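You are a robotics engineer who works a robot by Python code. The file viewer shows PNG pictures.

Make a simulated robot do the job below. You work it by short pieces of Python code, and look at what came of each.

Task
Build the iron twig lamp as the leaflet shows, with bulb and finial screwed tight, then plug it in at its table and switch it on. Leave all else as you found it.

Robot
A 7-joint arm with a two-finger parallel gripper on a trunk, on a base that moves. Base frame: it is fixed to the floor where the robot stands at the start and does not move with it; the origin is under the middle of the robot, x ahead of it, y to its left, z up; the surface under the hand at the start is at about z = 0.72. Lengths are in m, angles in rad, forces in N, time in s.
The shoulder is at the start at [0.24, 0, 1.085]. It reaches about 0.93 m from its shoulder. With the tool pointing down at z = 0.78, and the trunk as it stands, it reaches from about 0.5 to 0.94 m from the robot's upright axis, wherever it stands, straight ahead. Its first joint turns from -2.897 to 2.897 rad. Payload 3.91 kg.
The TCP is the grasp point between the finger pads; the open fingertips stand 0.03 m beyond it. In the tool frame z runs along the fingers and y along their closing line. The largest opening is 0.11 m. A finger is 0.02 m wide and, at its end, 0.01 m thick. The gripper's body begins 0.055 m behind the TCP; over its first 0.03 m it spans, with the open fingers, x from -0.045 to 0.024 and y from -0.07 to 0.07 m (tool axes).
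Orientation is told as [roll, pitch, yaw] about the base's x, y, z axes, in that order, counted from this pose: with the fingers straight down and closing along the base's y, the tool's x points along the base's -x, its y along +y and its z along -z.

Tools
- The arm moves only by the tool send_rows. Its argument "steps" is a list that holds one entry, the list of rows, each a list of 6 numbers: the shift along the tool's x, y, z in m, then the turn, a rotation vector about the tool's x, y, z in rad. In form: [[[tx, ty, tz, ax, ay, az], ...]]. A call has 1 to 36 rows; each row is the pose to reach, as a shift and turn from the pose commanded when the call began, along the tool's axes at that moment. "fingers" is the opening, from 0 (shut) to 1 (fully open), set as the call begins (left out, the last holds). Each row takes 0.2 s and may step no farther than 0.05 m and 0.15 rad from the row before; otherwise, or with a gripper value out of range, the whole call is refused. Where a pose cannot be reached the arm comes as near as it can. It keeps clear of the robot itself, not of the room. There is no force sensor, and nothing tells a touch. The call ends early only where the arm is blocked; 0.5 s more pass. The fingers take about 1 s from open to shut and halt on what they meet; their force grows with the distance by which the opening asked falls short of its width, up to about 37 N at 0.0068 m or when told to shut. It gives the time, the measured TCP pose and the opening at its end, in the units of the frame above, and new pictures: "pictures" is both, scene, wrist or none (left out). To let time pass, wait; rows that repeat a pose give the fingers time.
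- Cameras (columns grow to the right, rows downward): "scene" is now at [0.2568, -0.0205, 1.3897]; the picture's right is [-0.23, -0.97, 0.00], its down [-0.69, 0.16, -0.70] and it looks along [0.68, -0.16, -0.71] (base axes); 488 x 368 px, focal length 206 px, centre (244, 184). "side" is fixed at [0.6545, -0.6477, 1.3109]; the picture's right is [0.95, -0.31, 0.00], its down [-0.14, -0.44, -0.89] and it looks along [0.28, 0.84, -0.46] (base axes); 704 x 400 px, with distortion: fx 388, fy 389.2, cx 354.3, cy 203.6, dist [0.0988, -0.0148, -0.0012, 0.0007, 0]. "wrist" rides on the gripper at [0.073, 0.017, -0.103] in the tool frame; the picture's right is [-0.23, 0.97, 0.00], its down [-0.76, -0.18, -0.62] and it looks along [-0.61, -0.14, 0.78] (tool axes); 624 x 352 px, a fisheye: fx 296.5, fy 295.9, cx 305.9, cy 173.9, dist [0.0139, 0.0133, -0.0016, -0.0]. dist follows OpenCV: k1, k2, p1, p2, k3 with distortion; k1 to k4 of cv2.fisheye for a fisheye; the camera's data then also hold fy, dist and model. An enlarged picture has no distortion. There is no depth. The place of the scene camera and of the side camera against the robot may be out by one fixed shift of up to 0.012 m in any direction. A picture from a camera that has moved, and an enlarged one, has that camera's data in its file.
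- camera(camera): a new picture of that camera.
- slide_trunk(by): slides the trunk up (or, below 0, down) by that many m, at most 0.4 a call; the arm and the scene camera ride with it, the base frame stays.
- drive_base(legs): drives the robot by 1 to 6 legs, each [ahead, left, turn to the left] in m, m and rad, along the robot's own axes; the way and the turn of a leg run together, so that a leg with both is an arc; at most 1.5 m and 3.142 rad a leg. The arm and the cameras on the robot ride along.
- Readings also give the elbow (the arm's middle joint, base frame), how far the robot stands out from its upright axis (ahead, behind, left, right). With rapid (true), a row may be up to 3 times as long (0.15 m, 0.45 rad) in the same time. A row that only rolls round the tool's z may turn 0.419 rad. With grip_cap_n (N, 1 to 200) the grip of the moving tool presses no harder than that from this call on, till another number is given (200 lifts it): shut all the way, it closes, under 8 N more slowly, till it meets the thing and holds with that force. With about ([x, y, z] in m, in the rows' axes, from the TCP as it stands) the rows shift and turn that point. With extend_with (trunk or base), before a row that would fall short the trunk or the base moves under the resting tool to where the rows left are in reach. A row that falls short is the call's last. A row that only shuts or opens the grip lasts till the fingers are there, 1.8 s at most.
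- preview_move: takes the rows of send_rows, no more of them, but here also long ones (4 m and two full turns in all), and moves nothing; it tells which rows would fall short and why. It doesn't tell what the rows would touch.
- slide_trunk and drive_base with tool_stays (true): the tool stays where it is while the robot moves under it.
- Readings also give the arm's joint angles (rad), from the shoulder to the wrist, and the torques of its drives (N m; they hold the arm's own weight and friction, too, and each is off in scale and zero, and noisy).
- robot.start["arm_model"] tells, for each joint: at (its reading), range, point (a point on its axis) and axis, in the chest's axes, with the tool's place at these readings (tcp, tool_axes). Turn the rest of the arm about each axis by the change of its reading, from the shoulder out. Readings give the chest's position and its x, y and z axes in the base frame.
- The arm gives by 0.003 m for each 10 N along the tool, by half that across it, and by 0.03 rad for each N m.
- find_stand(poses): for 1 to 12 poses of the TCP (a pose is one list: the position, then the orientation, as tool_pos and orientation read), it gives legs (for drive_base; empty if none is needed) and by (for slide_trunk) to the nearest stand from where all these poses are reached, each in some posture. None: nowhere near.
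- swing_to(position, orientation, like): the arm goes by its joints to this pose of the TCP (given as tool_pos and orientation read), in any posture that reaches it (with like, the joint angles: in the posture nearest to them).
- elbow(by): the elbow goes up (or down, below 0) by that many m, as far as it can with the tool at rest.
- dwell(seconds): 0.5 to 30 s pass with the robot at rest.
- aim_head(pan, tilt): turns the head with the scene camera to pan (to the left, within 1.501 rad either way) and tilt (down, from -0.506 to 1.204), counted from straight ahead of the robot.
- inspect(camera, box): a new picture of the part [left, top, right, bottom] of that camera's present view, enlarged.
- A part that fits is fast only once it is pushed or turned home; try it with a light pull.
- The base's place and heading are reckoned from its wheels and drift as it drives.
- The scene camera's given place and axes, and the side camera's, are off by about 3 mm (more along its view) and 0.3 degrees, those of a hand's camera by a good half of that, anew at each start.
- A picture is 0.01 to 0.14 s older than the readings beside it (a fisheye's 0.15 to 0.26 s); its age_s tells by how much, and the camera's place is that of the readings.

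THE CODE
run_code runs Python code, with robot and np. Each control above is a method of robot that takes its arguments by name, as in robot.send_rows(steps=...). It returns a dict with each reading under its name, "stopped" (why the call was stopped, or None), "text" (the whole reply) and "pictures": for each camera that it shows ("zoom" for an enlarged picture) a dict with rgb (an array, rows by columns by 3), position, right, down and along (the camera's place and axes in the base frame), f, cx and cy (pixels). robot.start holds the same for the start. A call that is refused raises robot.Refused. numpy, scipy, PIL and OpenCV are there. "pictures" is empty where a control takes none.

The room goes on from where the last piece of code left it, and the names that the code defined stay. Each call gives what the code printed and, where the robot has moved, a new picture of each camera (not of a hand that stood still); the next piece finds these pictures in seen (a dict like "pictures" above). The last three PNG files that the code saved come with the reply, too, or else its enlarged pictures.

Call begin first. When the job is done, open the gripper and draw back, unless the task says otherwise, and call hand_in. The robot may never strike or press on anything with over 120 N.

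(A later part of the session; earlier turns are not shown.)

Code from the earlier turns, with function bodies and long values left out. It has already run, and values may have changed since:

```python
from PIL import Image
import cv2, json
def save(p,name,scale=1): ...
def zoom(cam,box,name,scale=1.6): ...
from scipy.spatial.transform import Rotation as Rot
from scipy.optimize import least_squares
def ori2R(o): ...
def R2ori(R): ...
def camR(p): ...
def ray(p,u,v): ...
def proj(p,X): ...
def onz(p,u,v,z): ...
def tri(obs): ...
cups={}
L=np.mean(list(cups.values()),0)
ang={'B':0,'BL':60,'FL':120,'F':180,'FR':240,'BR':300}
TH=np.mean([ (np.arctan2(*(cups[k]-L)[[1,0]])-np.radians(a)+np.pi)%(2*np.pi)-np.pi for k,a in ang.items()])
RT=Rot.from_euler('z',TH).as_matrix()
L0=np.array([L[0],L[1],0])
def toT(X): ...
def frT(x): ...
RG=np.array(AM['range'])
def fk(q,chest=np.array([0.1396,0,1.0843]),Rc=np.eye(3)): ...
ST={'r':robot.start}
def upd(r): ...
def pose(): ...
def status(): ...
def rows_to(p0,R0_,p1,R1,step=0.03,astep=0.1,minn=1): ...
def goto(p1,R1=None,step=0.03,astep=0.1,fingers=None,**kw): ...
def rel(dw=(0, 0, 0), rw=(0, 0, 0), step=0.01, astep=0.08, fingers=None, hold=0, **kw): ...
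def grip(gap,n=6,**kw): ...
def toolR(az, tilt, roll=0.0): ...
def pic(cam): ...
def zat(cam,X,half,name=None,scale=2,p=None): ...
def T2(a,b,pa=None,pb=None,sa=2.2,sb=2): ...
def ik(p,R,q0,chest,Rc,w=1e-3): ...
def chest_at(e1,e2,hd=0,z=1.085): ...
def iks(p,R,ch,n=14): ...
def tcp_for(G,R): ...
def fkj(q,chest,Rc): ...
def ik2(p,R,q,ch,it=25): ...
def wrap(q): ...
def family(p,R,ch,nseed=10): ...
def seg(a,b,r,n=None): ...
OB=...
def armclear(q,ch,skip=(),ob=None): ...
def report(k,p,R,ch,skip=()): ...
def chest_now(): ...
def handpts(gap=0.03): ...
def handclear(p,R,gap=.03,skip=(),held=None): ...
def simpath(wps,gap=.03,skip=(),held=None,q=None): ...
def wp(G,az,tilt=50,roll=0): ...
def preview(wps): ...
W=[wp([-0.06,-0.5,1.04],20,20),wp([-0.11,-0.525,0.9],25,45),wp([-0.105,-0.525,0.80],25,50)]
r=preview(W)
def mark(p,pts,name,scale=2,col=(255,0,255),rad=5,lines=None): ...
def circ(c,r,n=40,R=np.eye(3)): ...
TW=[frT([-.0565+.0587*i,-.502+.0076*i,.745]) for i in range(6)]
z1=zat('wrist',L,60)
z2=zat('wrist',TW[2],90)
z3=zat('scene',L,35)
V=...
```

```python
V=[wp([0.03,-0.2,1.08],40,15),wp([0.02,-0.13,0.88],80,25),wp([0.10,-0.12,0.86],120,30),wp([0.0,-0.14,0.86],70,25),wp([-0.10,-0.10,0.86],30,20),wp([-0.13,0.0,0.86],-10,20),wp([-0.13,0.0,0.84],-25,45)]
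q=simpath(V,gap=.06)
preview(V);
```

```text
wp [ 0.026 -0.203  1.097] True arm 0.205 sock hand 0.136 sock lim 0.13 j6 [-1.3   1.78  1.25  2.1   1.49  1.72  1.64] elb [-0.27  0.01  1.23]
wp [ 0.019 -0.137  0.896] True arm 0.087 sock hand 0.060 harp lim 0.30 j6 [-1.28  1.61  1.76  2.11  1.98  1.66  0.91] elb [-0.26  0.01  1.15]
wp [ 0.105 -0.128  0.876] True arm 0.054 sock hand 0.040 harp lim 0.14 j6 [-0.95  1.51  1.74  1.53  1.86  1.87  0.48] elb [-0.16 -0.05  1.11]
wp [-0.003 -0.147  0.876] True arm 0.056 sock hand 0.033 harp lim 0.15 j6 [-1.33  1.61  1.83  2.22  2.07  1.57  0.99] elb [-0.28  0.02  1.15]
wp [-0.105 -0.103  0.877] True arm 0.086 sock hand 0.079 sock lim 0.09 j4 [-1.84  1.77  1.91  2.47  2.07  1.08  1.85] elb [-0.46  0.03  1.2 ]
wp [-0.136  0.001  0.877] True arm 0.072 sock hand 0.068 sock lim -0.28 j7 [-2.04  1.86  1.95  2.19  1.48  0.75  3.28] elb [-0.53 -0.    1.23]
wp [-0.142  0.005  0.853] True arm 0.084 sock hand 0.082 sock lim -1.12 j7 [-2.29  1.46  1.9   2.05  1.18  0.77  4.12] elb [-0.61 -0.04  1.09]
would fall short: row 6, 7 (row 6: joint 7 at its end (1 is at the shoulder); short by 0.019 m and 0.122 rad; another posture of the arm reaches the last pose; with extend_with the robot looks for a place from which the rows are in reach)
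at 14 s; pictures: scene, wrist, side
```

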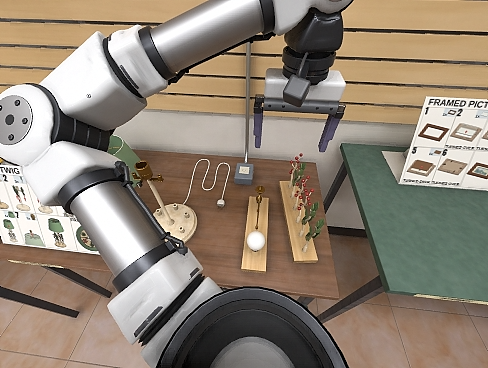

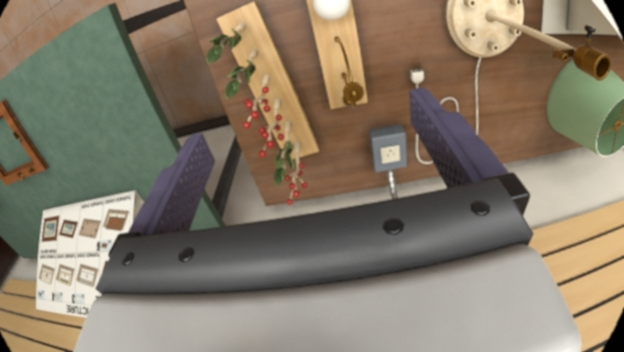

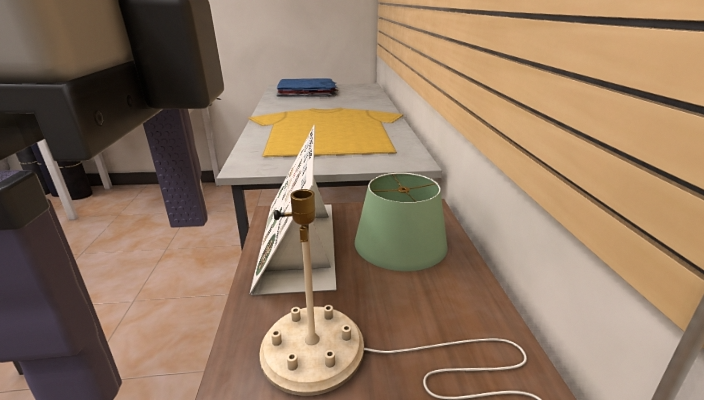

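```python
grip(0.06)
SV=[]
def tile(ims,name,cols=3,w=420):
    ims=[np.array(Image.fromarray(i).resize((w,int(w*i.shape[0]/i.shape[1])),Image.LANCZOS)) for i in ims]
    h=max(i.shape[0] for i in ims); rows=(len(ims)+cols-1)//cols
    out=np.zeros((rows*h,cols*w,3),np.uint8)
    for k,i in enumerate(ims): out[k//cols*h:k//cols*h+i.shape[0],k%cols*w:k%cols*w+w]=i
    Image.fromarray(out).save(name)
def wshot(X,half):
    z=zat('wrist',X,half); z['tp'],z['tR']=pose(); return z
z1['tp'],z1['tR']=pose(); SV.append(z1)
for i,(p,R) in enumerate(V[:5]):
    r=goto(p,R); status(); print(armclear(np.array(r['joint angles']),chest_now()))
    if r['stopped']: break
    SV.append(wshot(L,70 if i==0 else 125))
tile([s['rgb'] for s in SV],'a.png')
```

```text
t 18.2 T [ 0.0261 -0.2044  1.0971] z_tool(T) [ 0.1999  0.1632 -0.9661] x_tool(T) [-0.7412 -0.6197 -0.258 ] gap 0.0598 
 q [-1.318, 1.836, 1.288, 2.1, 1.459, 1.655, 1.642] tau [-0.87, 13.23, -8.39, -2.6, 0.31, -0.08, 0.05] elbowT [-0.2826  0.0005  1.2474] chest z 1.1432
(np.float64(0.2063563531327575), 'sock')
t 20.3 T [ 0.0191 -0.1366  0.8972] z_tool(T) [ 0.0714  0.4218 -0.9039] x_tool(T) [-0.1551 -0.8905 -0.4277] gap 0.0598 
 q [-1.262, 1.689, 1.808, 2.11, 1.934, 1.585, 0.876] tau [-0.62, 14.5, -8.21, 0.1, 0.4, 0.28, 0.02] elbowT [-0.2565  0.0056  1.1794] chest z 1.1431
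(np.float64(0.08632181131946076), 'sock')
t 22.0 T [ 0.1038 -0.1277  0.8767] z_tool(T) [-0.2554  0.4283 -0.8668] x_tool(T) [ 0.4319 -0.7516 -0.4986] gap 0.0598 
 q [-0.922, 1.616, 1.848, 1.524, 1.737, 1.77, 0.459] tau [-0.58, 18.99, -8.46, -0.71, 0.28, 0.47, 0.01] elbowT [-0.1533 -0.0549  1.1496] chest z 1.1428
(np.float64(0.06530523309127567), 'sock')
t 24.4 T [-0.0027 -0.1474  0.874 ] z_tool(T) [ 0.1544  0.4038 -0.9017] x_tool(T) [-0.3104 -0.8466 -0.4323] gap 0.0598 
 q [-1.288, 1.754, 1.916, 2.222, 2.016, 1.436, 0.92] tau [0.0, 13.85, -8.05, -0.4, 0.28, 0.45, -0.04] elbowT [-0.2696  0.0096  1.1974] chest z 1.1428
(np.float64(0.09583142271721382), 'harp')
t 26.5 T [-0.1041 -0.1035  0.8798] z_tool(T) [ 0.2966  0.1627 -0.9411] x_tool(T) [-0.8156 -0.4696 -0.3382] gap 0.0598 
 q [-1.794, 1.894, 1.953, 2.468, 2.042, 0.965, 1.798] tau [0.35, 11.94, -7.36, 0.07, 0.17, 0.04, 0.01] elbowT [-0.4426  0.0178  1.2435] chest z 1.1425
(np.float64(0.09927388192117653), 'sock')
at 26 s; pictures: scene, wrist, side, a.png
```

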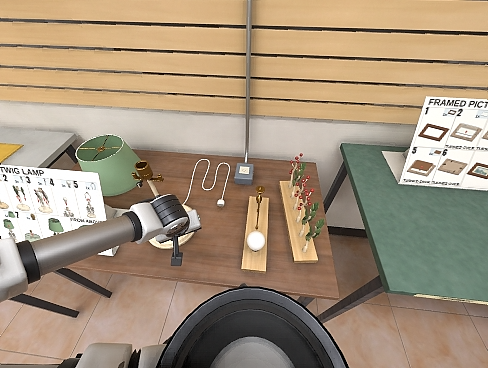

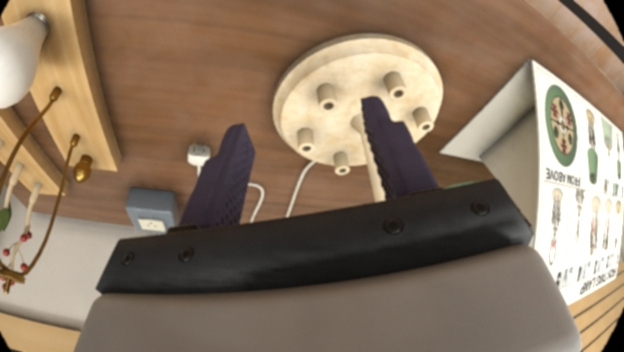

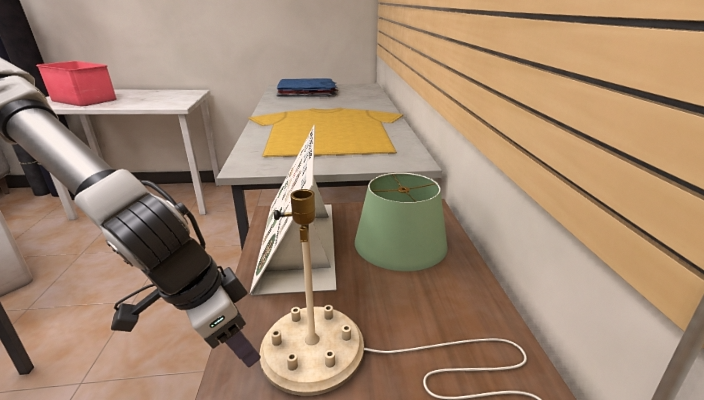

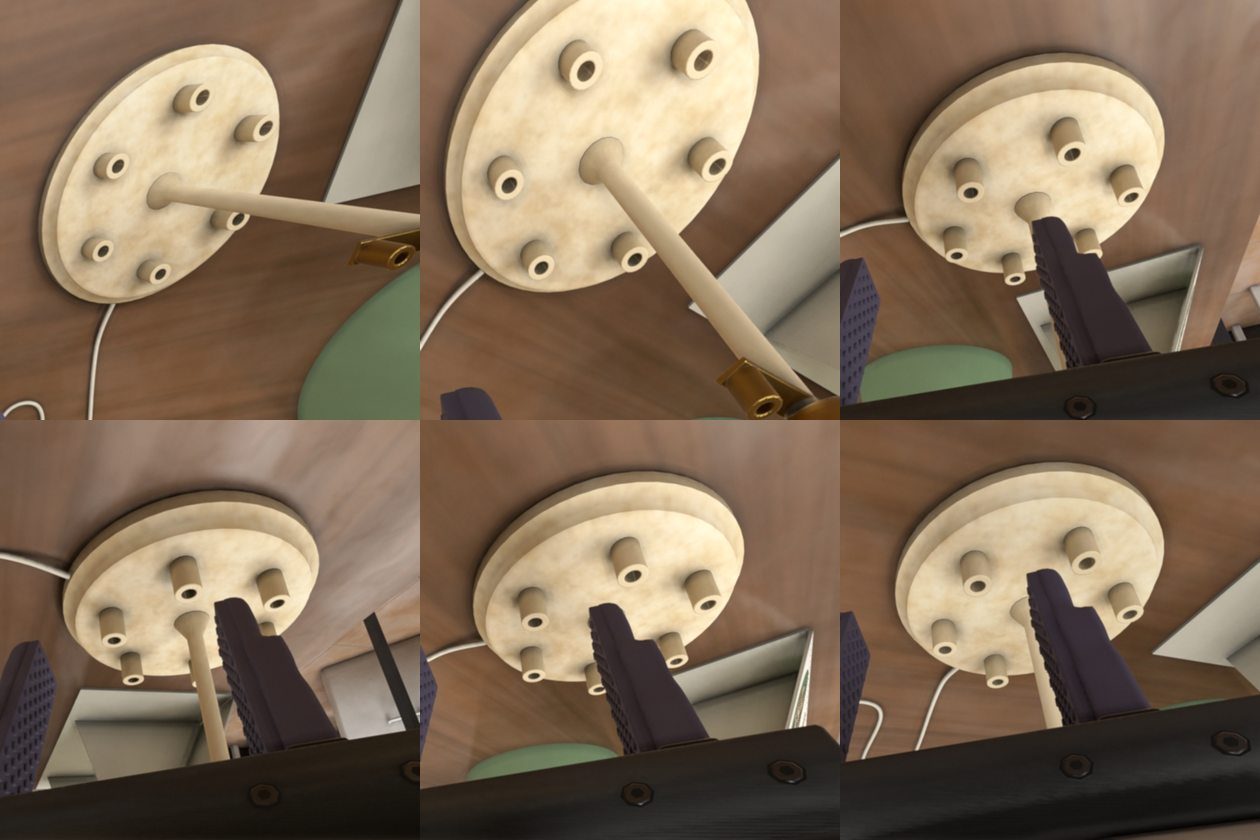

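```python
def find_hole(p,X,r=0.0049,search=0.012):
    uv=proj(p,X)[0]; dist=np.linalg.norm(X-p['position']); s=p['f']/dist
    g=cv2.GaussianBlur(p['rgb'].astype(np.float32).mean(2),(0,0),0.7); w=int(s*(search+0.01))+3
    u0,v0=int(uv[0])-w,int(uv[1])-w
    if u0<0 or v0<0: u0=max(u0,0);v0=max(v0,0)
    sub=g[v0:v0+2*w,u0:u0+2*w]
    if sub.size<100: return None
    exp=cv2.contourArea(proj(p,circ(X,r)).astype(np.float32))
    best=None
    for th in np.arange(70,200,6):
        n,lab,stt,cen=cv2.connectedComponentsWithStats((sub<th).astype(np.uint8))
        for i in range(1,n):
            x,y,ww,hh,a=stt[i]
            if x==0 or y==0 or x+ww==sub.shape[1] or y+hh==sub.shape[0]: continue
            c=cen[i]+[u0,v0]+.5
            if np.linalg.norm(c-uv)>s*search: continue
            cnt=cv2.findContours((lab==i).astype(np.uint8),cv2.RETR_EXTERNAL,cv2.CHAIN_APPROX_NONE)[0][0]
            if len(cnt)<8: continue
            (ex,ey),(A,B),_=cv2.fitEllipse(cnt); fill=a/(np.pi*(A+1)*(B+1)/4)
            sc_=abs(np.log(a/exp))+3*abs(1-fill)
            if best is None or sc_<best[0]: best=(sc_,c,a/exp)
    return best if best and best[0]<0.35 else None
obs=[]
for j,s in enumerate(SV):
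    for k in cups:
        b=find_hole(s,cups[k]+RT@[-.002,.008,0])
        if b: obs.append((j,k,b[1]))
print(len(obs),[(j,k) for j,k,_ in obs])
def corr(p,c):
    # apply hand-eye correction c (shift, rotvec in camera axes)
    q=dict(p); Rw=p['tR']
    D=Rot.from_rotvec(Rw@c[3:]).as_matrix()
    q['position']=p['position']+Rw@c[:3]
    for a in ('right','down','along'): q[a]=D@p[a]
    return q
def cup_of(x,k): a=x[3]+np.radians(ang[k]); return np.array([x[0]+x[4]*np.cos(a),x[1]+x[4]*np.sin(a),x[2]])
def res(x,show=False):
    out=[]
    for j,k,uv in obs:
        dv=x[11+6*j:17+6*j]
        p=corr(SV[j],x[5:11]+dv); X=cup_of(x,k); e=(proj(p,X)[0]-uv)*np.linalg.norm(X-p['position'])/p['f']; out+=list(e/0.0001)
    return np.r_[out,x[5:8]/0.002,x[8:11]/0.003,(x[11:].reshape(-1,6)/[.0003,.0003,.0003,.001,.001,.001]).ravel()]
s=least_squares(res,np.r_[L,TH,.0648,np.zeros(6+6*len(SV))],loss='soft_l1',x_scale=1e-3)
x=s.x; print(x[:5],'HE',x[5:11]); print(x[11:].reshape(-1,6)); print(np.round(s.fun[:2*len(obs)],1))
print('sd',np.sqrt(np.diag(np.linalg.inv(s.jac.T@s.jac)))[:11])
```

```text
30 [(0, 'F'), (0, 'FR'), (0, 'BR'), (0, 'BL'), (0, 'B'), (1, 'F'), (1, 'FR'), (1, 'BR'), (1, 'BL'), (1, 'FL'), (1, 'B'), (2, 'F'), (2, 'FR'), (2, 'BR'), (2, 'BL'), (2, 'B'), (3, 'FR'), (3, 'BR'), (3, 'BL'), (3, 'B'), (4, 'F'), (4, 'FR'), (4, 'BR'), (4, 'FL'), (4, 'B'), (5, 'F'), (5, 'FR'), (5, 'BR'), (5, 'FL'), (5, 'B')]
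[ 0.7441 -0.1037  0.7632 -0.2274  0.0641] HE [ 0.0017  0.0004  0.0002 -0.0024  0.0058 -0.0005]
[[-0.      0.0001  0.0003  0.0023 -0.0011 -0.0021]
 [ 0.0006 -0.0001 -0.0013 -0.0014  0.0011  0.0015]
 [-0.0007 -0.0003 -0.0004  0.0036 -0.      0.0028]
 [ 0.0003  0.0001  0.0002  0.0002  0.0016  0.0071]
 [-0.      0.0002  0.0006 -0.0006 -0.0002 -0.0024]
 [-0.0001  0.0001 -0.0001 -0.0042 -0.0004 -0.0105]]
[-0.7 -0.6 -0.4  0.5  1.4 -0.1 -0.8  3.1  2.8 -2.8  0.3  0.2 -0.5 -0.4 -1.2 -0.6  0.4  0.5  1.2  0.7 -0.6 -0.4  0.6 -0.7  1.4  1.2 -0.   1.8 -2.1 -1.  -1.
  0.1 -0.6  0.3  2.9 -0.5 -4.6  0.1  0.7 -0.3 -0.7 -0.1 -1.1 -0.4  0.6  0.   0.3  0.3  1.4 -0.  -0.8 -0.  -1.6  0.6  0.2 -0.6  1.2  0.3  0.6 -0.2]
sd [0.0005 0.0005 0.0019 0.0026 0.0001 0.001  0.0008 0.0017 0.0015 0.001  0.0023]
at 26 s; pictures: none, as the robot has not moved
```

```python
D=[];IM=[]
for i in range(10):
    r=rel([0,0,0.002*(1 if i%2==0 else -1)])
    p,R=pose(); pf,Rf,_,_=fkj(np.array(r['joint angles']),*chest_now())
    w=pic('wrist')
    D.append(np.r_[toT(p),r['orientation'],(pf-p),Rot.from_matrix(Rf@R.T).as_rotvec(),R.T@(w['position']-p),R.T@w['along']])
D=np.array(D); print(D[:,:12]); print(D[:,12:]); print(D[::2].std(0))
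```

```text
[[-0.1038 -0.103   0.8807 -0.006  -0.345   0.291  -0.0003  0.      0.0002 -0.0001 -0.0012 -0.0018]
 [-0.1052 -0.1023  0.8786 -0.006  -0.345   0.291   0.0006 -0.0002  0.      0.0004 -0.0002  0.0006]
 [-0.1037 -0.1025  0.8792 -0.007  -0.346   0.29   -0.0003 -0.0008  0.0014  0.001  -0.0005 -0.0012]
 [-0.1051 -0.1022  0.8779 -0.006  -0.345   0.289   0.0007 -0.0008  0.0003  0.0001 -0.0012  0.0005]
 [-0.1048 -0.1027  0.8799 -0.007  -0.346   0.29    0.0007 -0.0002 -0.0007 -0.0002  0.0005  0.0023]
 [-0.1043 -0.1026  0.8775 -0.006  -0.344   0.29    0.0001 -0.0002 -0.0001  0.0001 -0.0031  0.0002]
 [-0.1038 -0.1017  0.88   -0.006  -0.345   0.289  -0.0004 -0.0004 -0.     -0.0003 -0.0019  0.0008]
 [-0.1045 -0.1027  0.8781 -0.007  -0.346   0.29    0.0002  0.0002  0.0003  0.0005 -0.0003  0.0007]
 [-0.1032 -0.1015  0.8801 -0.007  -0.346   0.29   -0.0014 -0.0017 -0.0001  0.      0.0006 -0.0031]
 [-0.104  -0.1032  0.8785 -0.007  -0.346   0.29   -0.0001  0.0004 -0.0001  0.0005 -0.0002 -0.0003]]
[[ 0.0742  0.0192 -0.1037 -0.6087 -0.1437  0.7803]
 [ 0.0713  0.0182 -0.1041 -0.6081 -0.1422  0.781 ]
 [ 0.0725  0.0187 -0.1054 -0.6076 -0.1415  0.7816]
 [ 0.0723  0.0174 -0.1037 -0.6084 -0.1413  0.7809]
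 [ 0.0715  0.0185 -0.1029 -0.6075 -0.1421  0.7815]
 [ 0.0729  0.0176 -0.1032 -0.6092 -0.1426  0.7802]
 [ 0.0733  0.0172 -0.1023 -0.607  -0.1409  0.7821]
 [ 0.0722  0.0182 -0.1036 -0.6074 -0.1408  0.7819]
 [ 0.0735  0.0188 -0.1044 -0.6065 -0.1416  0.7823]
 [ 0.0715  0.0188 -0.1034 -0.607  -0.1409  0.7821]]
[0.0005 0.0006 0.0005 0.0005 0.0005 0.0006 0.0007 0.0006 0.0007 0.0005 0.001  0.0019 0.0009 0.0007 0.0011 0.0007 0.001  0.0007]
at 32 s; pictures: scene, wrist, side
```

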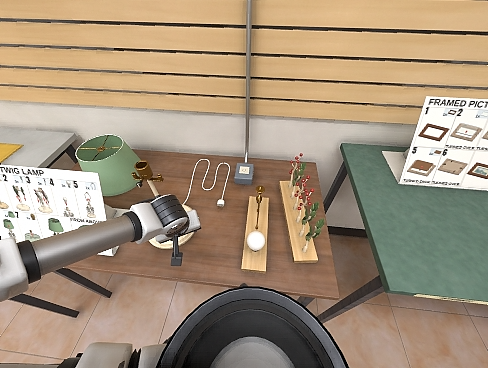

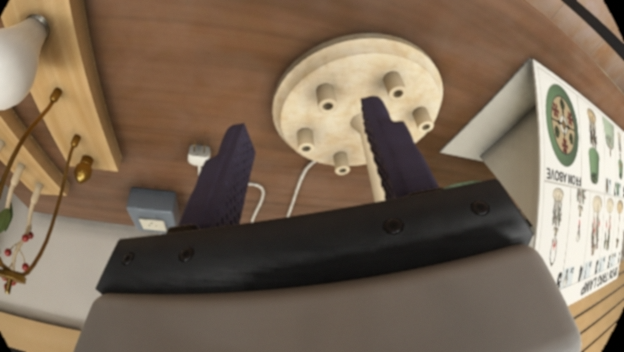

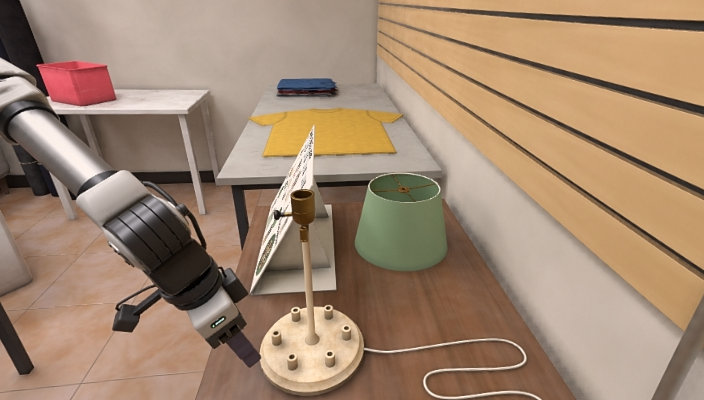

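```python
def settle(t=0.6): return upd(robot.dwell(seconds=t))
SV=[]
for i,(p,R) in enumerate([V[4],V[3],V[2],V[1],wp([0.05,-0.17,0.95],100,10),V[0],wp([-0.02,-0.14,1.0],10,5)]):
    r=goto(p,R)
    if r['stopped']: break
    settle(); SV.append(wshot(L,125 if i<4 else 95))
status()
obs=[]
for j,s in enumerate(SV):
    for k in cups:
        b=find_hole(s,cup_of(x,k))
        if b: obs.append((j,k,b[1]))
print(len(obs))
s=least_squares(res,np.r_[x[:5],np.zeros(6+6*len(SV))],loss='soft_l1',x_scale=1e-3)
x=s.x; print(x[:5],'HE',x[5:11]); print(x[11:].reshape(-1,6)); print(np.round(s.fun[:2*len(obs)],1))
print('sd',np.sqrt(np.diag(np.linalg.inv(s.jac.T@s.jac)))[:11])
tile([s['rgb'] for s in SV],'a.png',4,320)
```

```text
goto off by 0.004050558706903566 0.0020008549311475773 time: 35.0
tool_pos: [0.7127, -0.2581, 0.8767]
orientation: [0.002, -0.437, 0.984]
finger_gap: 0.0598
joint angles: [-1.293, 1.731, 1.881, 2.217, 1.997, 1.473, 0.942]
joint torques: [-0.52, 13.38, -7.81, -0.29, 0.43, 0.26, 0.03]
elbow: [0.4896, -0.0386, 1.1857]
joints allow a turn about the tool's z of: [2.094, -4.363]
trunk travel left (down, up): [-0.658, 0.025]
robot x, y, heading: [0.0546, -0.
t 48.6 T [-0.0219 -0.1426  1.02  ] z_tool(T) [ 0.0829  0.013  -0.9965] x_tool(T) [-0.9825 -0.166  -0.0839] gap 0.0598 
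 q [-1.536, 1.67, 1.393, 2.138, 1.449, 1.606, 2.372] tau [-0.15, 14.17, -8.61, -1.42, 0.03, 0.01, -0.05] elbowT [-0.351   0.0332  1.1834] chest z 1.1404
34
[ 0.7448 -0.1056  0.7667 -0.2334  0.064 ] HE [ 0.0015  0.0004 -0.0009  0.      0.0036  0.002 ]
[[-0.0002 -0.0002 -0.0003  0.001  -0.001  -0.0001]
 [ 0.0002  0.0003 -0.0001 -0.0004  0.0003 -0.0007]
 [-0.0002 -0.0011  0.0001  0.0009  0.0001  0.0001]
 [ 0.0004  0.0005  0.0001 -0.0004  0.0022  0.0003]
 [ 0.0001 -0.     -0.     -0.0001  0.0001  0.0001]
 [-0.0001 -0.0001  0.      0.     -0.0014 -0.0004]
 [-0.0001  0.0001  0.0001 -0.0007  0.0005  0.0009]]
[ 0.1 -0.1 -0.2  0.9 -0.  -0.1  0.2 -0.6 -0.3  0.4  0.3 -0.2  0.2 -0.6 -0.4  0.4 -0.3  0.1  0.2  0.1 -0.2 -0.  -0.8  0.2  0.1 -0.7  0.5  0.5 -0.1 -0.3  0.4
 -0.   0.8  0.1 -0.8  0.4 -0.1 -0.5 -0.1 -0.1 -0.2  0.1  0.4  0.2 -0.2 -0.3 -0.3  0.3 -0.2 -0.   0.   0.1  0.4  0.2  0.2 -0.3 -0.2 -0.2  0.4  0.3  0.1  0.8
 -0.4 -0.6  0.4  0.  -0.5 -0.7]
sd [0.0004 0.0004 0.0014 0.0025 0.0001 0.0007 0.0006 0.0013 0.0011 0.0008 0.0023]
at 49 s; pictures: scene, wrist, side, a.png
```

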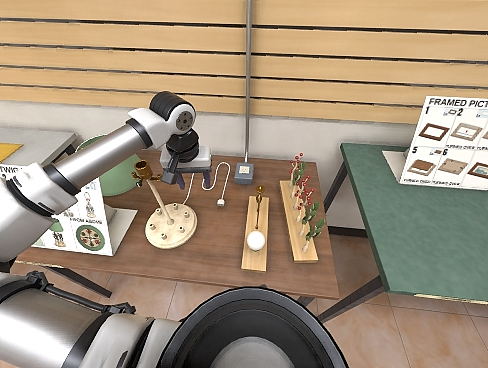

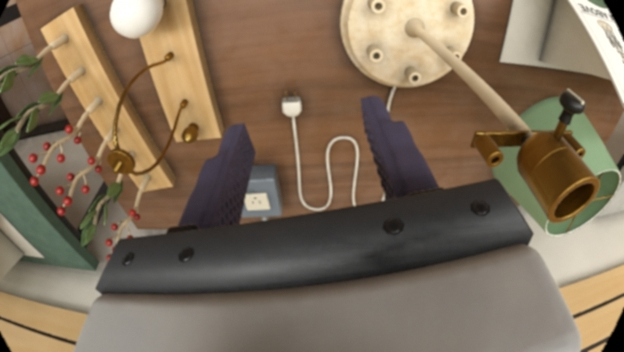

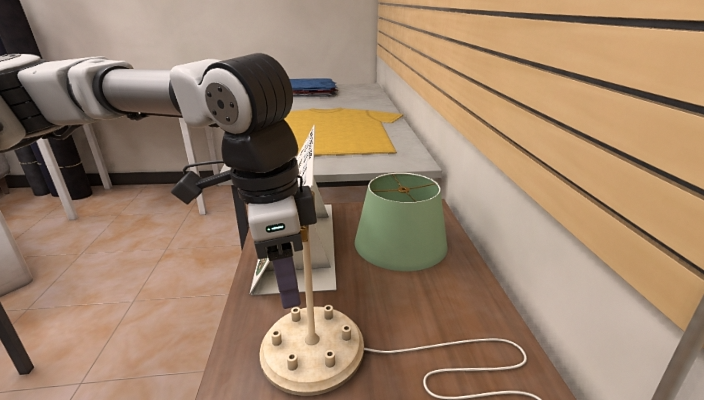

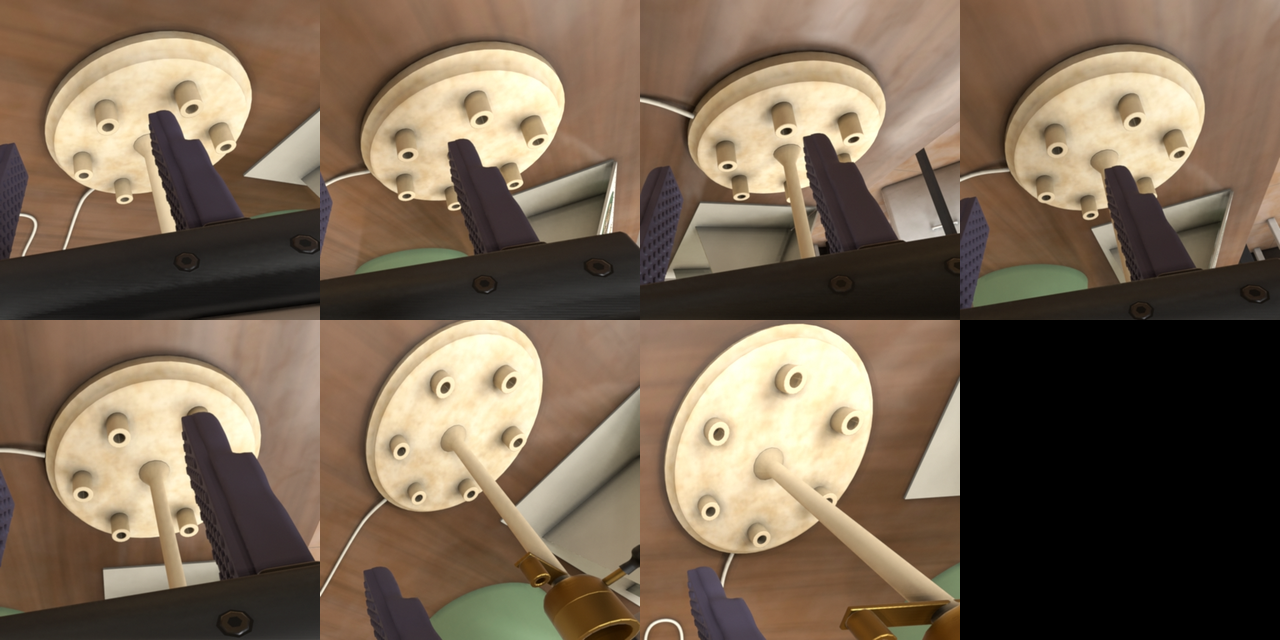

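```python
HE=x[5:11].copy()
L0_old,RT_old=L0.copy(),RT.copy()
TH=x[3]; RT=Rot.from_euler('z',TH).as_matrix(); L0=np.array([x[0],x[1],0]); ZC=x[2]
cups={k:cup_of(x,k) for k in ang}; L=np.array([x[0],x[1],ZC])
SIDE={'R':RT@RT_old.T}; SIDE['t']=L-SIDE['R']@np.array([0.7488,-0.1118,0.77])
def fix(p,cam):
    q=dict(p)
    if cam=='wrist':
        q['tp'],q['tR']=pose(); return corr(q,HE)
    if cam=='side':
        q['position']=SIDE['R']@p['position']+SIDE['t']
        for a in ('right','down','along'): q[a]=SIDE['R']@p[a]
    if cam=='scene': q['position']=p['position']+SCOFF
    return q
SCOFF=np.zeros(3)
def pic(cam): return fix(robot.camera(camera=cam)['pictures'][cam],cam)
def zat(cam,X,half,name=None,scale=2,p=None):
    p=p or pic(cam); u,v=proj(p,X)[0]; H,W=p['rgb'].shape[:2]
    hw=half; hh=half*H/W if cam!='wrist' else half
    u=np.clip(u,hw,W-hw); v=np.clip(v,hh,H-hh)
    z=fix(robot.inspect(camera=cam,box=[float(u-hw),float(v-hh),float(u+hw),float(v+hh)])['pictures']['zoom'],cam)
    if name: save(z,name,scale)
    return z
for cam,h in (('side',62),('scene',41)):
    z=zat(cam,L,h)
    for k in cups:
        b=find_hole(z,cups[k])
        if b: print(cam,k,toT(onz(z,*b[1],ZC))-toT(cups[k]))
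ch=chest_now()
def fam(G,az,tilt=50,skip=(),roll=0):
    p,R=wp(G,az,tilt,roll); F=family(p,R,ch)
    F=[q for q in F if q[2]>0 and q[1]>1.2 and abs(q[4])<1.8]; F.sort(key=lambda q:q[2])
    print(G,az)
    for q in F[::max(1,len(F)//4)]+F[-1:]: print('   ',q.round(2),'%.3f %s'%armclear(q,ch,skip),toT(fkj(q,*ch)[2][3]).round(2))
    return F
for az in (0,20): F0=fam([-.057,-.502,.762],az)
fam([.032,.056,.787],-15);fam([-.064,0,.787],0);fam([.032,-.056,.787],30);fam([.064,0,.787],135);
```

```text
side B [ 0.0004 -0.0006  0.    ]
side BL [-0.0001 -0.      0.    ]
side FL [-0.0008 -0.0003  0.    ]
side F [-0.001  -0.0011  0.    ]
side FR [-0.0006 -0.0017  0.    ]
side BR [ 0.0001 -0.0014  0.    ]
scene B [0.0066 0.0072 0.    ]
scene BL [ 0.0059  0.0083 -0.    ]
scene FL [0.0047 0.0083 0.    ]
scene F [0.0041 0.0072 0.    ]
scene FR [0.0047 0.006  0.    ]
scene BR [0.006 0.006 0.   ]
[-0.057, -0.502, 0.762] 0
    [-0.55  1.21  2.29  2.38 -0.01 -1.79 -2.  ] 0.029 t0 [-0.1  -0.18  0.99]
    [-0.45  1.32  2.32  2.38 -0.1  -1.78 -2.16] 0.029 t0 [-0.07 -0.2   1.03]
    [-0.34  1.43  2.36  2.38 -0.2  -1.76 -2.31] 0.029 t0 [-0.05 -0.23  1.07]
    [-0.23  1.54  2.41  2.38 -0.28 -1.72 -2.46] 0.029 t0 [-0.04 -0.27  1.1 ]
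    [-0.11  1.63  2.48  2.38 -0.36 -1.67 -2.61] 0.029 t0 [-0.03 -0.31  1.14]
    [-0.05  1.68  2.51  2.38 -0.4  -1.65 -2.68] 0.029 t0 [-0.03 -0.33  1.15]
[-0.057, -0.502, 0.762] 20
    [-0.19  1.41  2.25  2.26 -0.53 -1.94 -2.59] 0.029 t0 [-0.04 -0.29  1.06]
    [-0.14  1.46  2.28  2.26 -0.58 -1.9  -2.66] 0.029 t0 [-0.03 -0.3   1.08]
    [-0.09  1.52  2.31  2.26 -0.64 -1.86 -2.72] 0.029 t0 [-0.03 -0.32  1.1 ]
    [-0.04  1.57  2.35  2.26 -0.69 -1.81 -2.78] 0.029 t0 [-0.03 -0.34  1.12]
    [ 0.01  1.62  2.38  2.26 -0.73 -1.76 -2.84] 0.029 t0 [-0.03 -0.35  1.13]
    [ 0.06  1.67  2.42  2.26 -0.78 -1.71 -2.89] 0.029 t0 [-0.03 -0.37  1.15]
    [ 0.12  1.72  2.46  2.26 -0.82 -1.66 -2.94] 0.029 t0 [-0.03 -0.39  1.17]
    [ 0.12  1.72  2.46  2.26 -0.82 -1.66 -2.94] 0.029 t0 [-0.03 -0.39  1.17]
[0.032, 0.056, 0.787] -15
    [-1.91  1.2   1.78  1.64 -1.77 -0.67  0.8 ] 0.034 leaflet [-0.47 -0.    1.  ]
    [-1.82  1.47  2.03  1.64  0.9   0.41 -2.11] 0.034 leaflet [-0.45  0.02  1.09]
    [-1.73  1.62  2.19  1.64  0.36  0.31 -1.71] 0.034 leaflet [-0.42  0.03  1.14]
    [-1.65  1.72  2.32  1.64 -0.18  0.3  -1.27] 0.034 leaflet [-0.39  0.03  1.17]
    [-1.53  1.82  2.48  1.64 -0.72  0.36 -0.85] 0.034 leaflet [-0.36  0.03  1.2 ]
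    [-1.53  1.82  2.48  1.64 -0.72  0.36 -0.85] 0.034 leaflet [-0.36  0.03  1.2 ]
[-0.064, 0, 0.787] 0
    [-2.26  1.27  2.01  2.1  -1.16 -0.5   0.1 ] 0.104 table [-0.58 -0.05  1.02]
    [-2.07  1.59  2.2   2.1  -0.76 -0.18 -0.54] 0.104 table [-0.54 -0.    1.13]
    [-2.    1.68  2.27  2.1  -0.13 -0.13 -1.25] 0.104 table [-0.52  0.01  1.16]
    [-1.93  1.75  2.33  2.1   0.51 -0.15 -1.95] 0.104 table [-0.5   0.01  1.18]
    [-1.76  1.9   2.5   2.1   1.06 -0.31 -2.64] 0.104 table [-0.44  0.02  1.23]
    [-1.76  1.9   2.5   2.1   1.06 -0.31 -2.64] 0.104 table [-0.44  0.02  1.23]
[0.032, -0.056, 0.787] 30
    [-1.82  1.2   2.03  2.19 -0.16 -1.06 -1.3 ] 0.065 stem [-0.44 -0.    1.  ]
    [-1.68  1.44  2.14  2.19 -0.15 -1.02 -1.6 ] 0.065 stem [-0.4   0.03  1.07]
    [-1.55  1.62  2.25  2.19 -0.12 -0.99 -1.86] 0.065 stem [-0.36  0.03  1.13]
    [-1.41  1.77  2.38  2.19 -0.09 -0.97 -2.12] 0.065 stem [-0.31  0.02  1.19]
    [-1.3   1.86  2.47  2.19 -0.06 -0.96 -2.28] 0.065 stem [-0.28  0.01  1.22]
[0.064, 0, 0.787] 135
    [-0.89  1.42  1.96  1.13 -1.17 -1.93 -2.62] -0.008 sock [-0.14 -0.07  1.07]
    [-0.84  1.52  2.12  1.13  1.79  1.83  0.48] 0.002 sock [-0.13 -0.08  1.1 ]
    [-0.8   1.58  2.24  1.13 -1.47 -1.75 -2.67] 0.012 sock [-0.12 -0.09  1.12]
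    [-0.76  1.62  2.33  1.13  1.58  1.69  0.47] 0.021 sock [-0.11 -0.1   1.13]
    [-0.71  1.67  2.45  1.13 -1.68 -1.62 -2.67] 0.033 sock [-0.1  -0.11  1.15]
    [-0.69  1.68  2.48  1.13  1.44  1.6   0.47] 0.035 sock [-0.1  -0.11  1.15]
at 49 s; pictures: 111_zoom.png, 113_zoom.png
```

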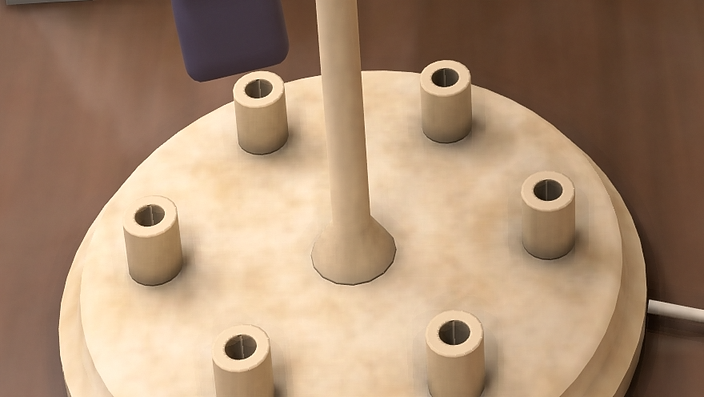

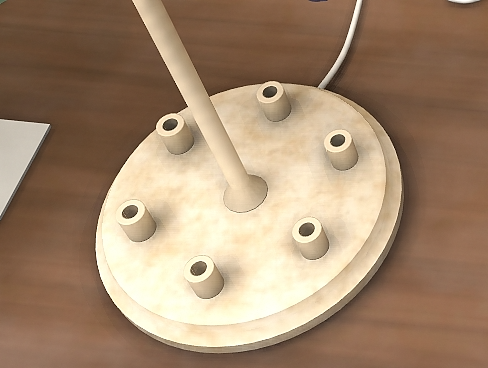

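```python
SCOFF=-RT@np.array([0.0054,0.0072,0.0033])*np.array([1,1,1])
SIDE['t']=SIDE['t']+RT@[0.0003,0.0008,0]
goto(*wp([0.05,-0.25,1.12],0,5)); 
goto(*wp([0.1,-0.38,1.12],-10,30)); settle(); status()
q=np.array(ST['r']['joint angles']); 
p1,R1=wp([0.1,-0.40,1.10],-10,40)
qf=q.copy(); qf[4]-=np.pi; qf[5]*=-1; qf[6]-=np.pi
qf,ok=ik2(p1,R1,qf,chest_now()); print(qf,ok)
for t in np.linspace(0,1,7): print(toT(fkj(q+(qf-q)*t,*chest_now())[0]))
```

```text
t 52.5 T [ 0.092  -0.3783  1.1369] z_tool(T) [ 0.4958 -0.0895 -0.8638] x_tool(T) [-0.8513  0.1466 -0.5038] gap 0.0598 
 q [-1.021, 1.847, 1.234, 2.1, 1.595, 1.407, 2.161] tau [-0.03, 12.77, -8.62, -3.25, 0.48, -0.27, 0.05] elbowT [-0.1854 -0.0539  1.2494] chest z 1.1404
[-1.0404  1.8229  1.2922  2.2478 -1.3158 -1.2981 -1.1416] True
[ 0.0931 -0.3798  1.136 ]
[ 0.0326 -0.4944  1.1542]
[ 0.0053 -0.5597  1.2335]
[ 0.042  -0.5626  1.3049]
[ 0.1107 -0.5195  1.3025]
[ 0.1419 -0.4583  1.2194]
[ 0.0886 -0.398   1.1138]
at 53 s; pictures: scene, wrist, side
```

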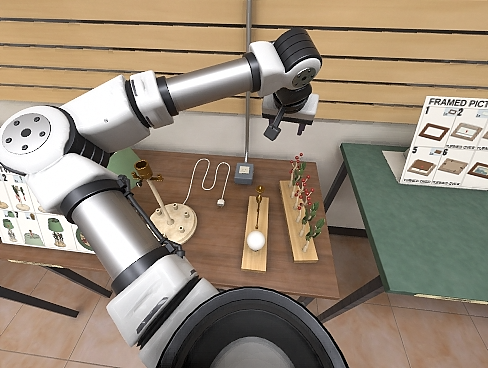

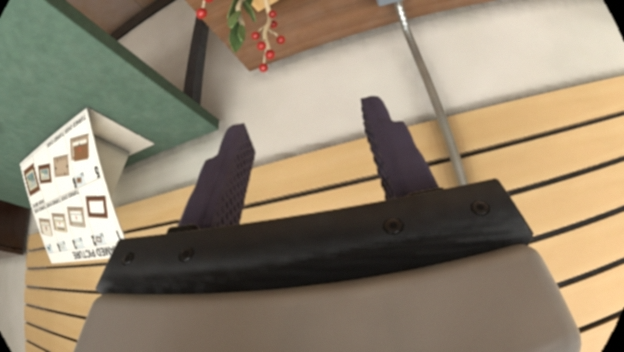

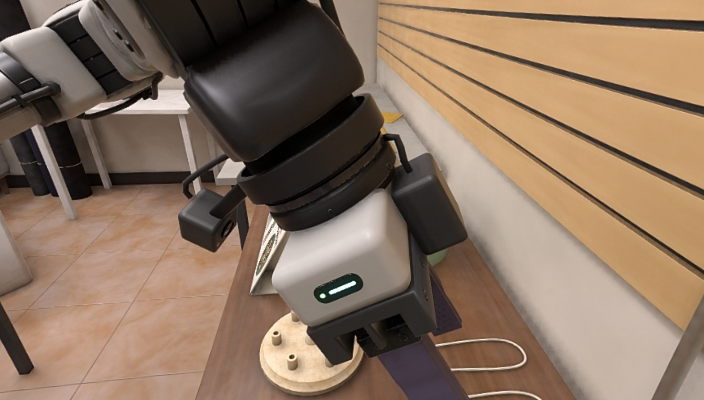

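```python
goto(*wp([0.11,-0.29,1.04],-10,30)); settle()
q=np.array(ST['r']['joint angles']); 
p1,R1=wp([0.11,-0.29,1.04],-15,40)
qf=q.copy(); qf[4]-=np.pi; qf[5]*=-1; qf[6]-=np.pi
qf,ok=ik2(p1,R1,qf,chest_now()); print(qf,ok)
for t in np.linspace(0,1,5): print(toT(fkj(q+(qf-q)*t,*chest_now())[0]))
def swing(p,R,like):
    return upd(robot.swing_to(position=list(map(float,p)),orientation=list(map(float,R2ori(R))),like=list(map(float,like))))
r=swing(p1,R1,qf); settle(); status()
W=[wp([-0.04,-0.5,1.03],0,25),wp([-0.115,-0.51,0.93],3,30),wp([-0.115,-0.51,0.80],5,48),wp([-0.057,-0.502,0.762],5,50)]
simpath(W,gap=.04); preview(W);
```

```text
[-1.3218  1.6153  1.3831  2.2453 -1.2727 -1.1465 -0.7387] True
[ 0.101  -0.2899  1.0546]
[ 0.0537 -0.4339  1.1227]
[ 0.0963 -0.4346  1.2358]
[ 0.1646 -0.3424  1.1988]
[ 0.0988 -0.287   1.0537]
t 59.4 T [ 0.1    -0.2882  1.0548] z_tool(T) [ 0.6197 -0.1703 -0.7661] x_tool(T) [-0.7397  0.1996 -0.6427] gap 0.0598 
 q [-1.309, 1.567, 1.361, 2.239, -1.257, -1.189, -0.719] tau [-0.25, 12.9, -9.13, -1.08, 0.49, 0.66, 0.02] elbowT [-0.2688  0.0118  1.1458] chest z 1.1407
wp [-0.048 -0.5    1.046] True arm 0.135 sock hand 0.066 t1 lim 0.13 j4 [-0.66  1.8   1.34  2.42 -1.46 -1.63 -1.77] elb [-0.09 -0.14  1.23]
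wp [-0.124 -0.51   0.946] True arm 0.096 t0 hand 0.013 t0 lim -0.07 j4 [-0.44  1.75  1.69  2.63 -1.14 -1.69 -2.25] elb [-0.05 -0.21  1.2 ]
wp [-0.128 -0.511  0.812] True arm 0.073 t0 hand 0.025 t0 lim -0.07 j4 [-0.09  1.55  2.32  2.5  -0.53 -1.91 -2.64] elb [-0.03 -0.32  1.11]
wp [-0.071 -0.503  0.774] True arm 0.029 t0 hand 0.010 t0 lim 0.10 j4 [-0.13  1.58  2.42  2.35 -0.42 -1.74 -2.6 ] elb [-0.03 -0.3   1.12]
would fall short: row 2, 3, 4 (row 2: joint 4 at its end (1 is at the shoulder); short by 0.053 m and 0.052 rad; another posture of the arm reaches the last pose; with extend_with the robot looks for a place from which the rows are in reach)
at 59 s; pictures: scene, wrist, side
```

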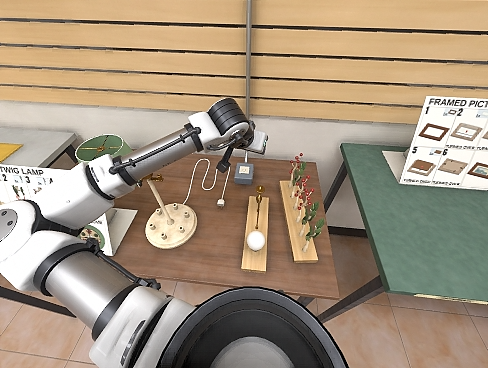

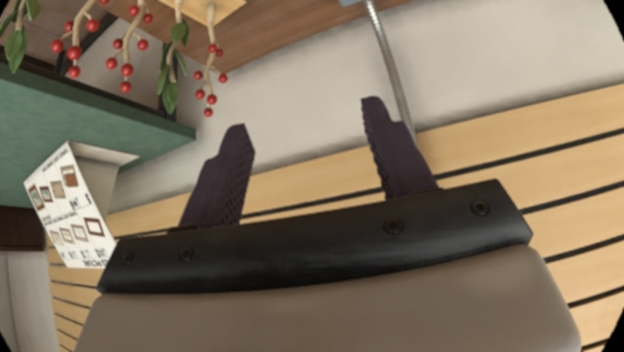

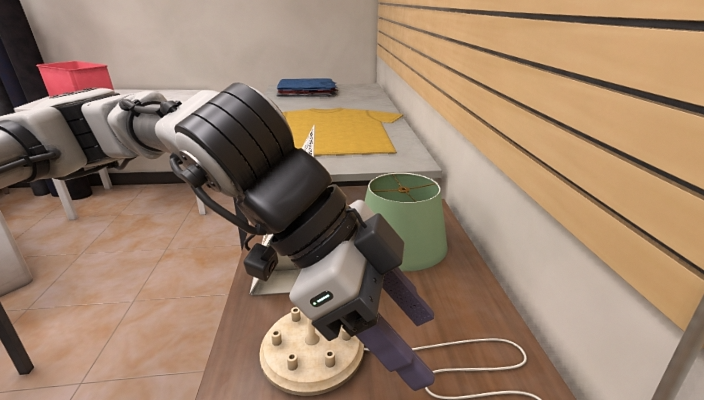

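```python
r=upd(robot.drive_base(legs=[[-0.10,0,0]])); settle(); status(); print(toT([*r['robot x, y, heading'][:2],0]),r['robot x, y, heading'])
W=[wp([-0.05,-0.45,1.04],0,30),wp([-0.125,-0.51,0.95],3,35),wp([-0.125,-0.51,0.81],5,48),wp([-0.057,-0.502,0.762],5,50)]
q=simpath(W,gap=.04); preview(W);
```

```text
t 61.4 T [-0.0015 -0.2884  1.0549] z_tool(T) [ 0.6197 -0.1703 -0.7661] x_tool(T) [-0.7397  0.1996 -0.6427] gap 0.0598 
 q [-1.309, 1.567, 1.361, 2.239, -1.257, -1.189, -0.719] tau [-0.17, 12.4, -9.03, -1.23, 0.43, 0.66, 0.06] elbowT [-0.3666  0.0108  1.15  ] chest z 1.1406
[-0.7295 -0.332   0.    ] [-0.0417, -0.2598, -0.226]
wp [-0.059 -0.45   1.056] True arm 0.164 t0 hand 0.077 t0 lim 0.25 j4 [-0.81  1.75  1.37  2.29 -1.32 -1.56 -1.48] elb [-0.23 -0.09  1.21]
wp [-0.135 -0.511  0.965] True arm 0.119 t0 hand 0.029 t0 lim 0.09 j4 [-0.56  1.7   1.64  2.47 -1.03 -1.66 -1.97] elb [-0.17 -0.17  1.18]
wp [-0.138 -0.511  0.822] True arm 0.088 t0 hand 0.035 t0 lim 0.08 j4 [-0.36  1.53  2.18  2.38 -0.42 -1.74 -2.27] elb [-0.15 -0.23  1.1 ]
wp [-0.071 -0.503  0.774] True arm 0.029 t0 hand 0.010 t0 lim 0.23 j4 [-0.38  1.51  2.26  2.17 -0.32 -1.54 -2.24] elb [-0.15 -0.22  1.1 ]
every row is in reach
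at 61 s; pictures: scene, wrist, side
```

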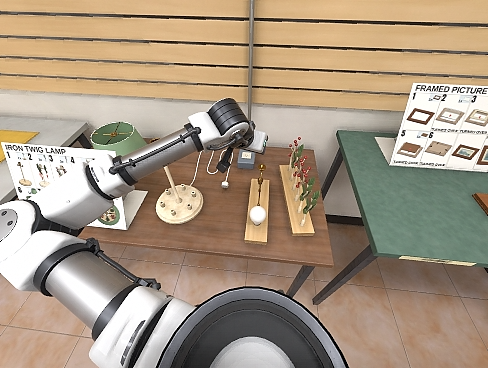

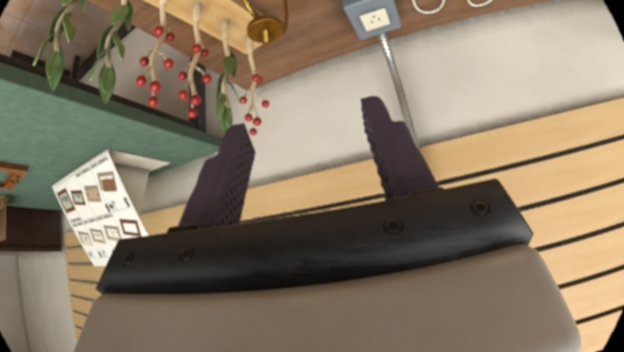

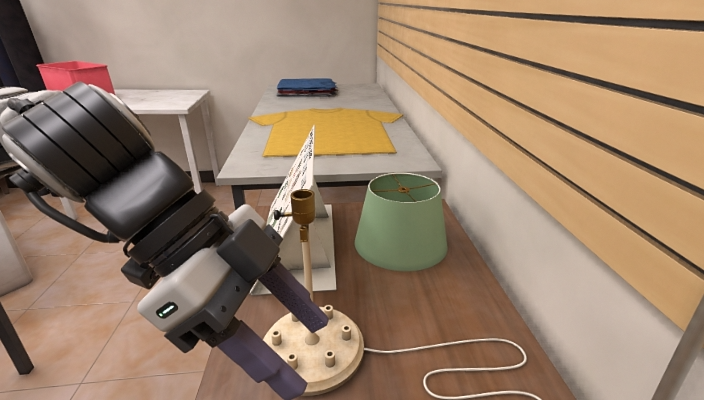

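```python
def drift_scene():
    z=zat('scene',L,41); d=[]
    for k in cups:
        b=find_hole(z,cups[k])
        if b: d.append(toT(onz(z,*b[1],ZC))-toT(cups[k]))
    print('scene drift',np.mean(d,0),len(d)); return np.mean(d,0)
drift_scene()
TW=[frT([-.0565+.0587*i,-.502+.0076*i,.742]) for i in range(6)]
grip(0.04)
def run(W,**kw):
    for p,R in W:
        r=goto(p,R,**kw)
        if r['stopped']: return False
    settle(); status(); print('arm clear %.3f %s'%armclear(np.array(ST['r']['joint angles']),chest_now())); return True
run(W[:2]); wa=zat('wrist',TW[2],110)
run([wp([-0.125,-0.51,0.87],4,42)]); wb=zat('wrist',TW[1],110)
run(W[2:3]); wc=zat('wrist',TW[0],90)
mark(wa,TW,'a.png',1.5);mark(wb,TW,'b.png',1.5);mark(wc,TW,'c.png',1.5)
```

```text
scene drift [ 0.0001 -0.0025  0.    ] 6
t 67.3 T [-0.1372 -0.5101  0.9619] z_tool(T) [ 0.5696  0.0313 -0.8213] x_tool(T) [-0.8206 -0.0365 -0.5704] gap 0.0406 
 q [-0.553, 1.672, 1.655, 2.475, -1.007, -1.679, -1.962] tau [-0.17, 12.06, -7.55, -0.54, 0.59, -0.18, 0.03] elbowT [-0.1672 -0.1685  1.1803] chest z 1.1453
arm clear 0.120 t0
t 69.0 T [-0.1368 -0.5111  0.8852] z_tool(T) [ 0.6666  0.0484 -0.7438] x_tool(T) [-0.7417 -0.0561 -0.6684] gap 0.0406 
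 q [-0.468, 1.587, 1.951, 2.452, -0.654, -1.705, -2.126] tau [-0.2, 12.39, -7.37, 1.77, 0.55, -0.35, 0.02] elbowT [-0.1563 -0.1939  1.1351] chest z 1.1435
arm clear 0.088 t0
t 70.7 T [-0.1387 -0.5118  0.8239] z_tool(T) [ 0.7413  0.0705 -0.6675] x_tool(T) [-0.6648 -0.0596 -0.7446] gap 0.0406 
 q [-0.375, 1.471, 2.185, 2.353, -0.377, -1.754, -2.241] tau [-0.26, 12.7, -6.7, 2.92, 0.62, -0.48, 0.02] elbowT [-0.1522 -0.2216  1.1   ] chest z 1.1534
arm clear 0.094 t0
at 71 s; pictures: scene, wrist, side, a.png, b.png, c.png
```

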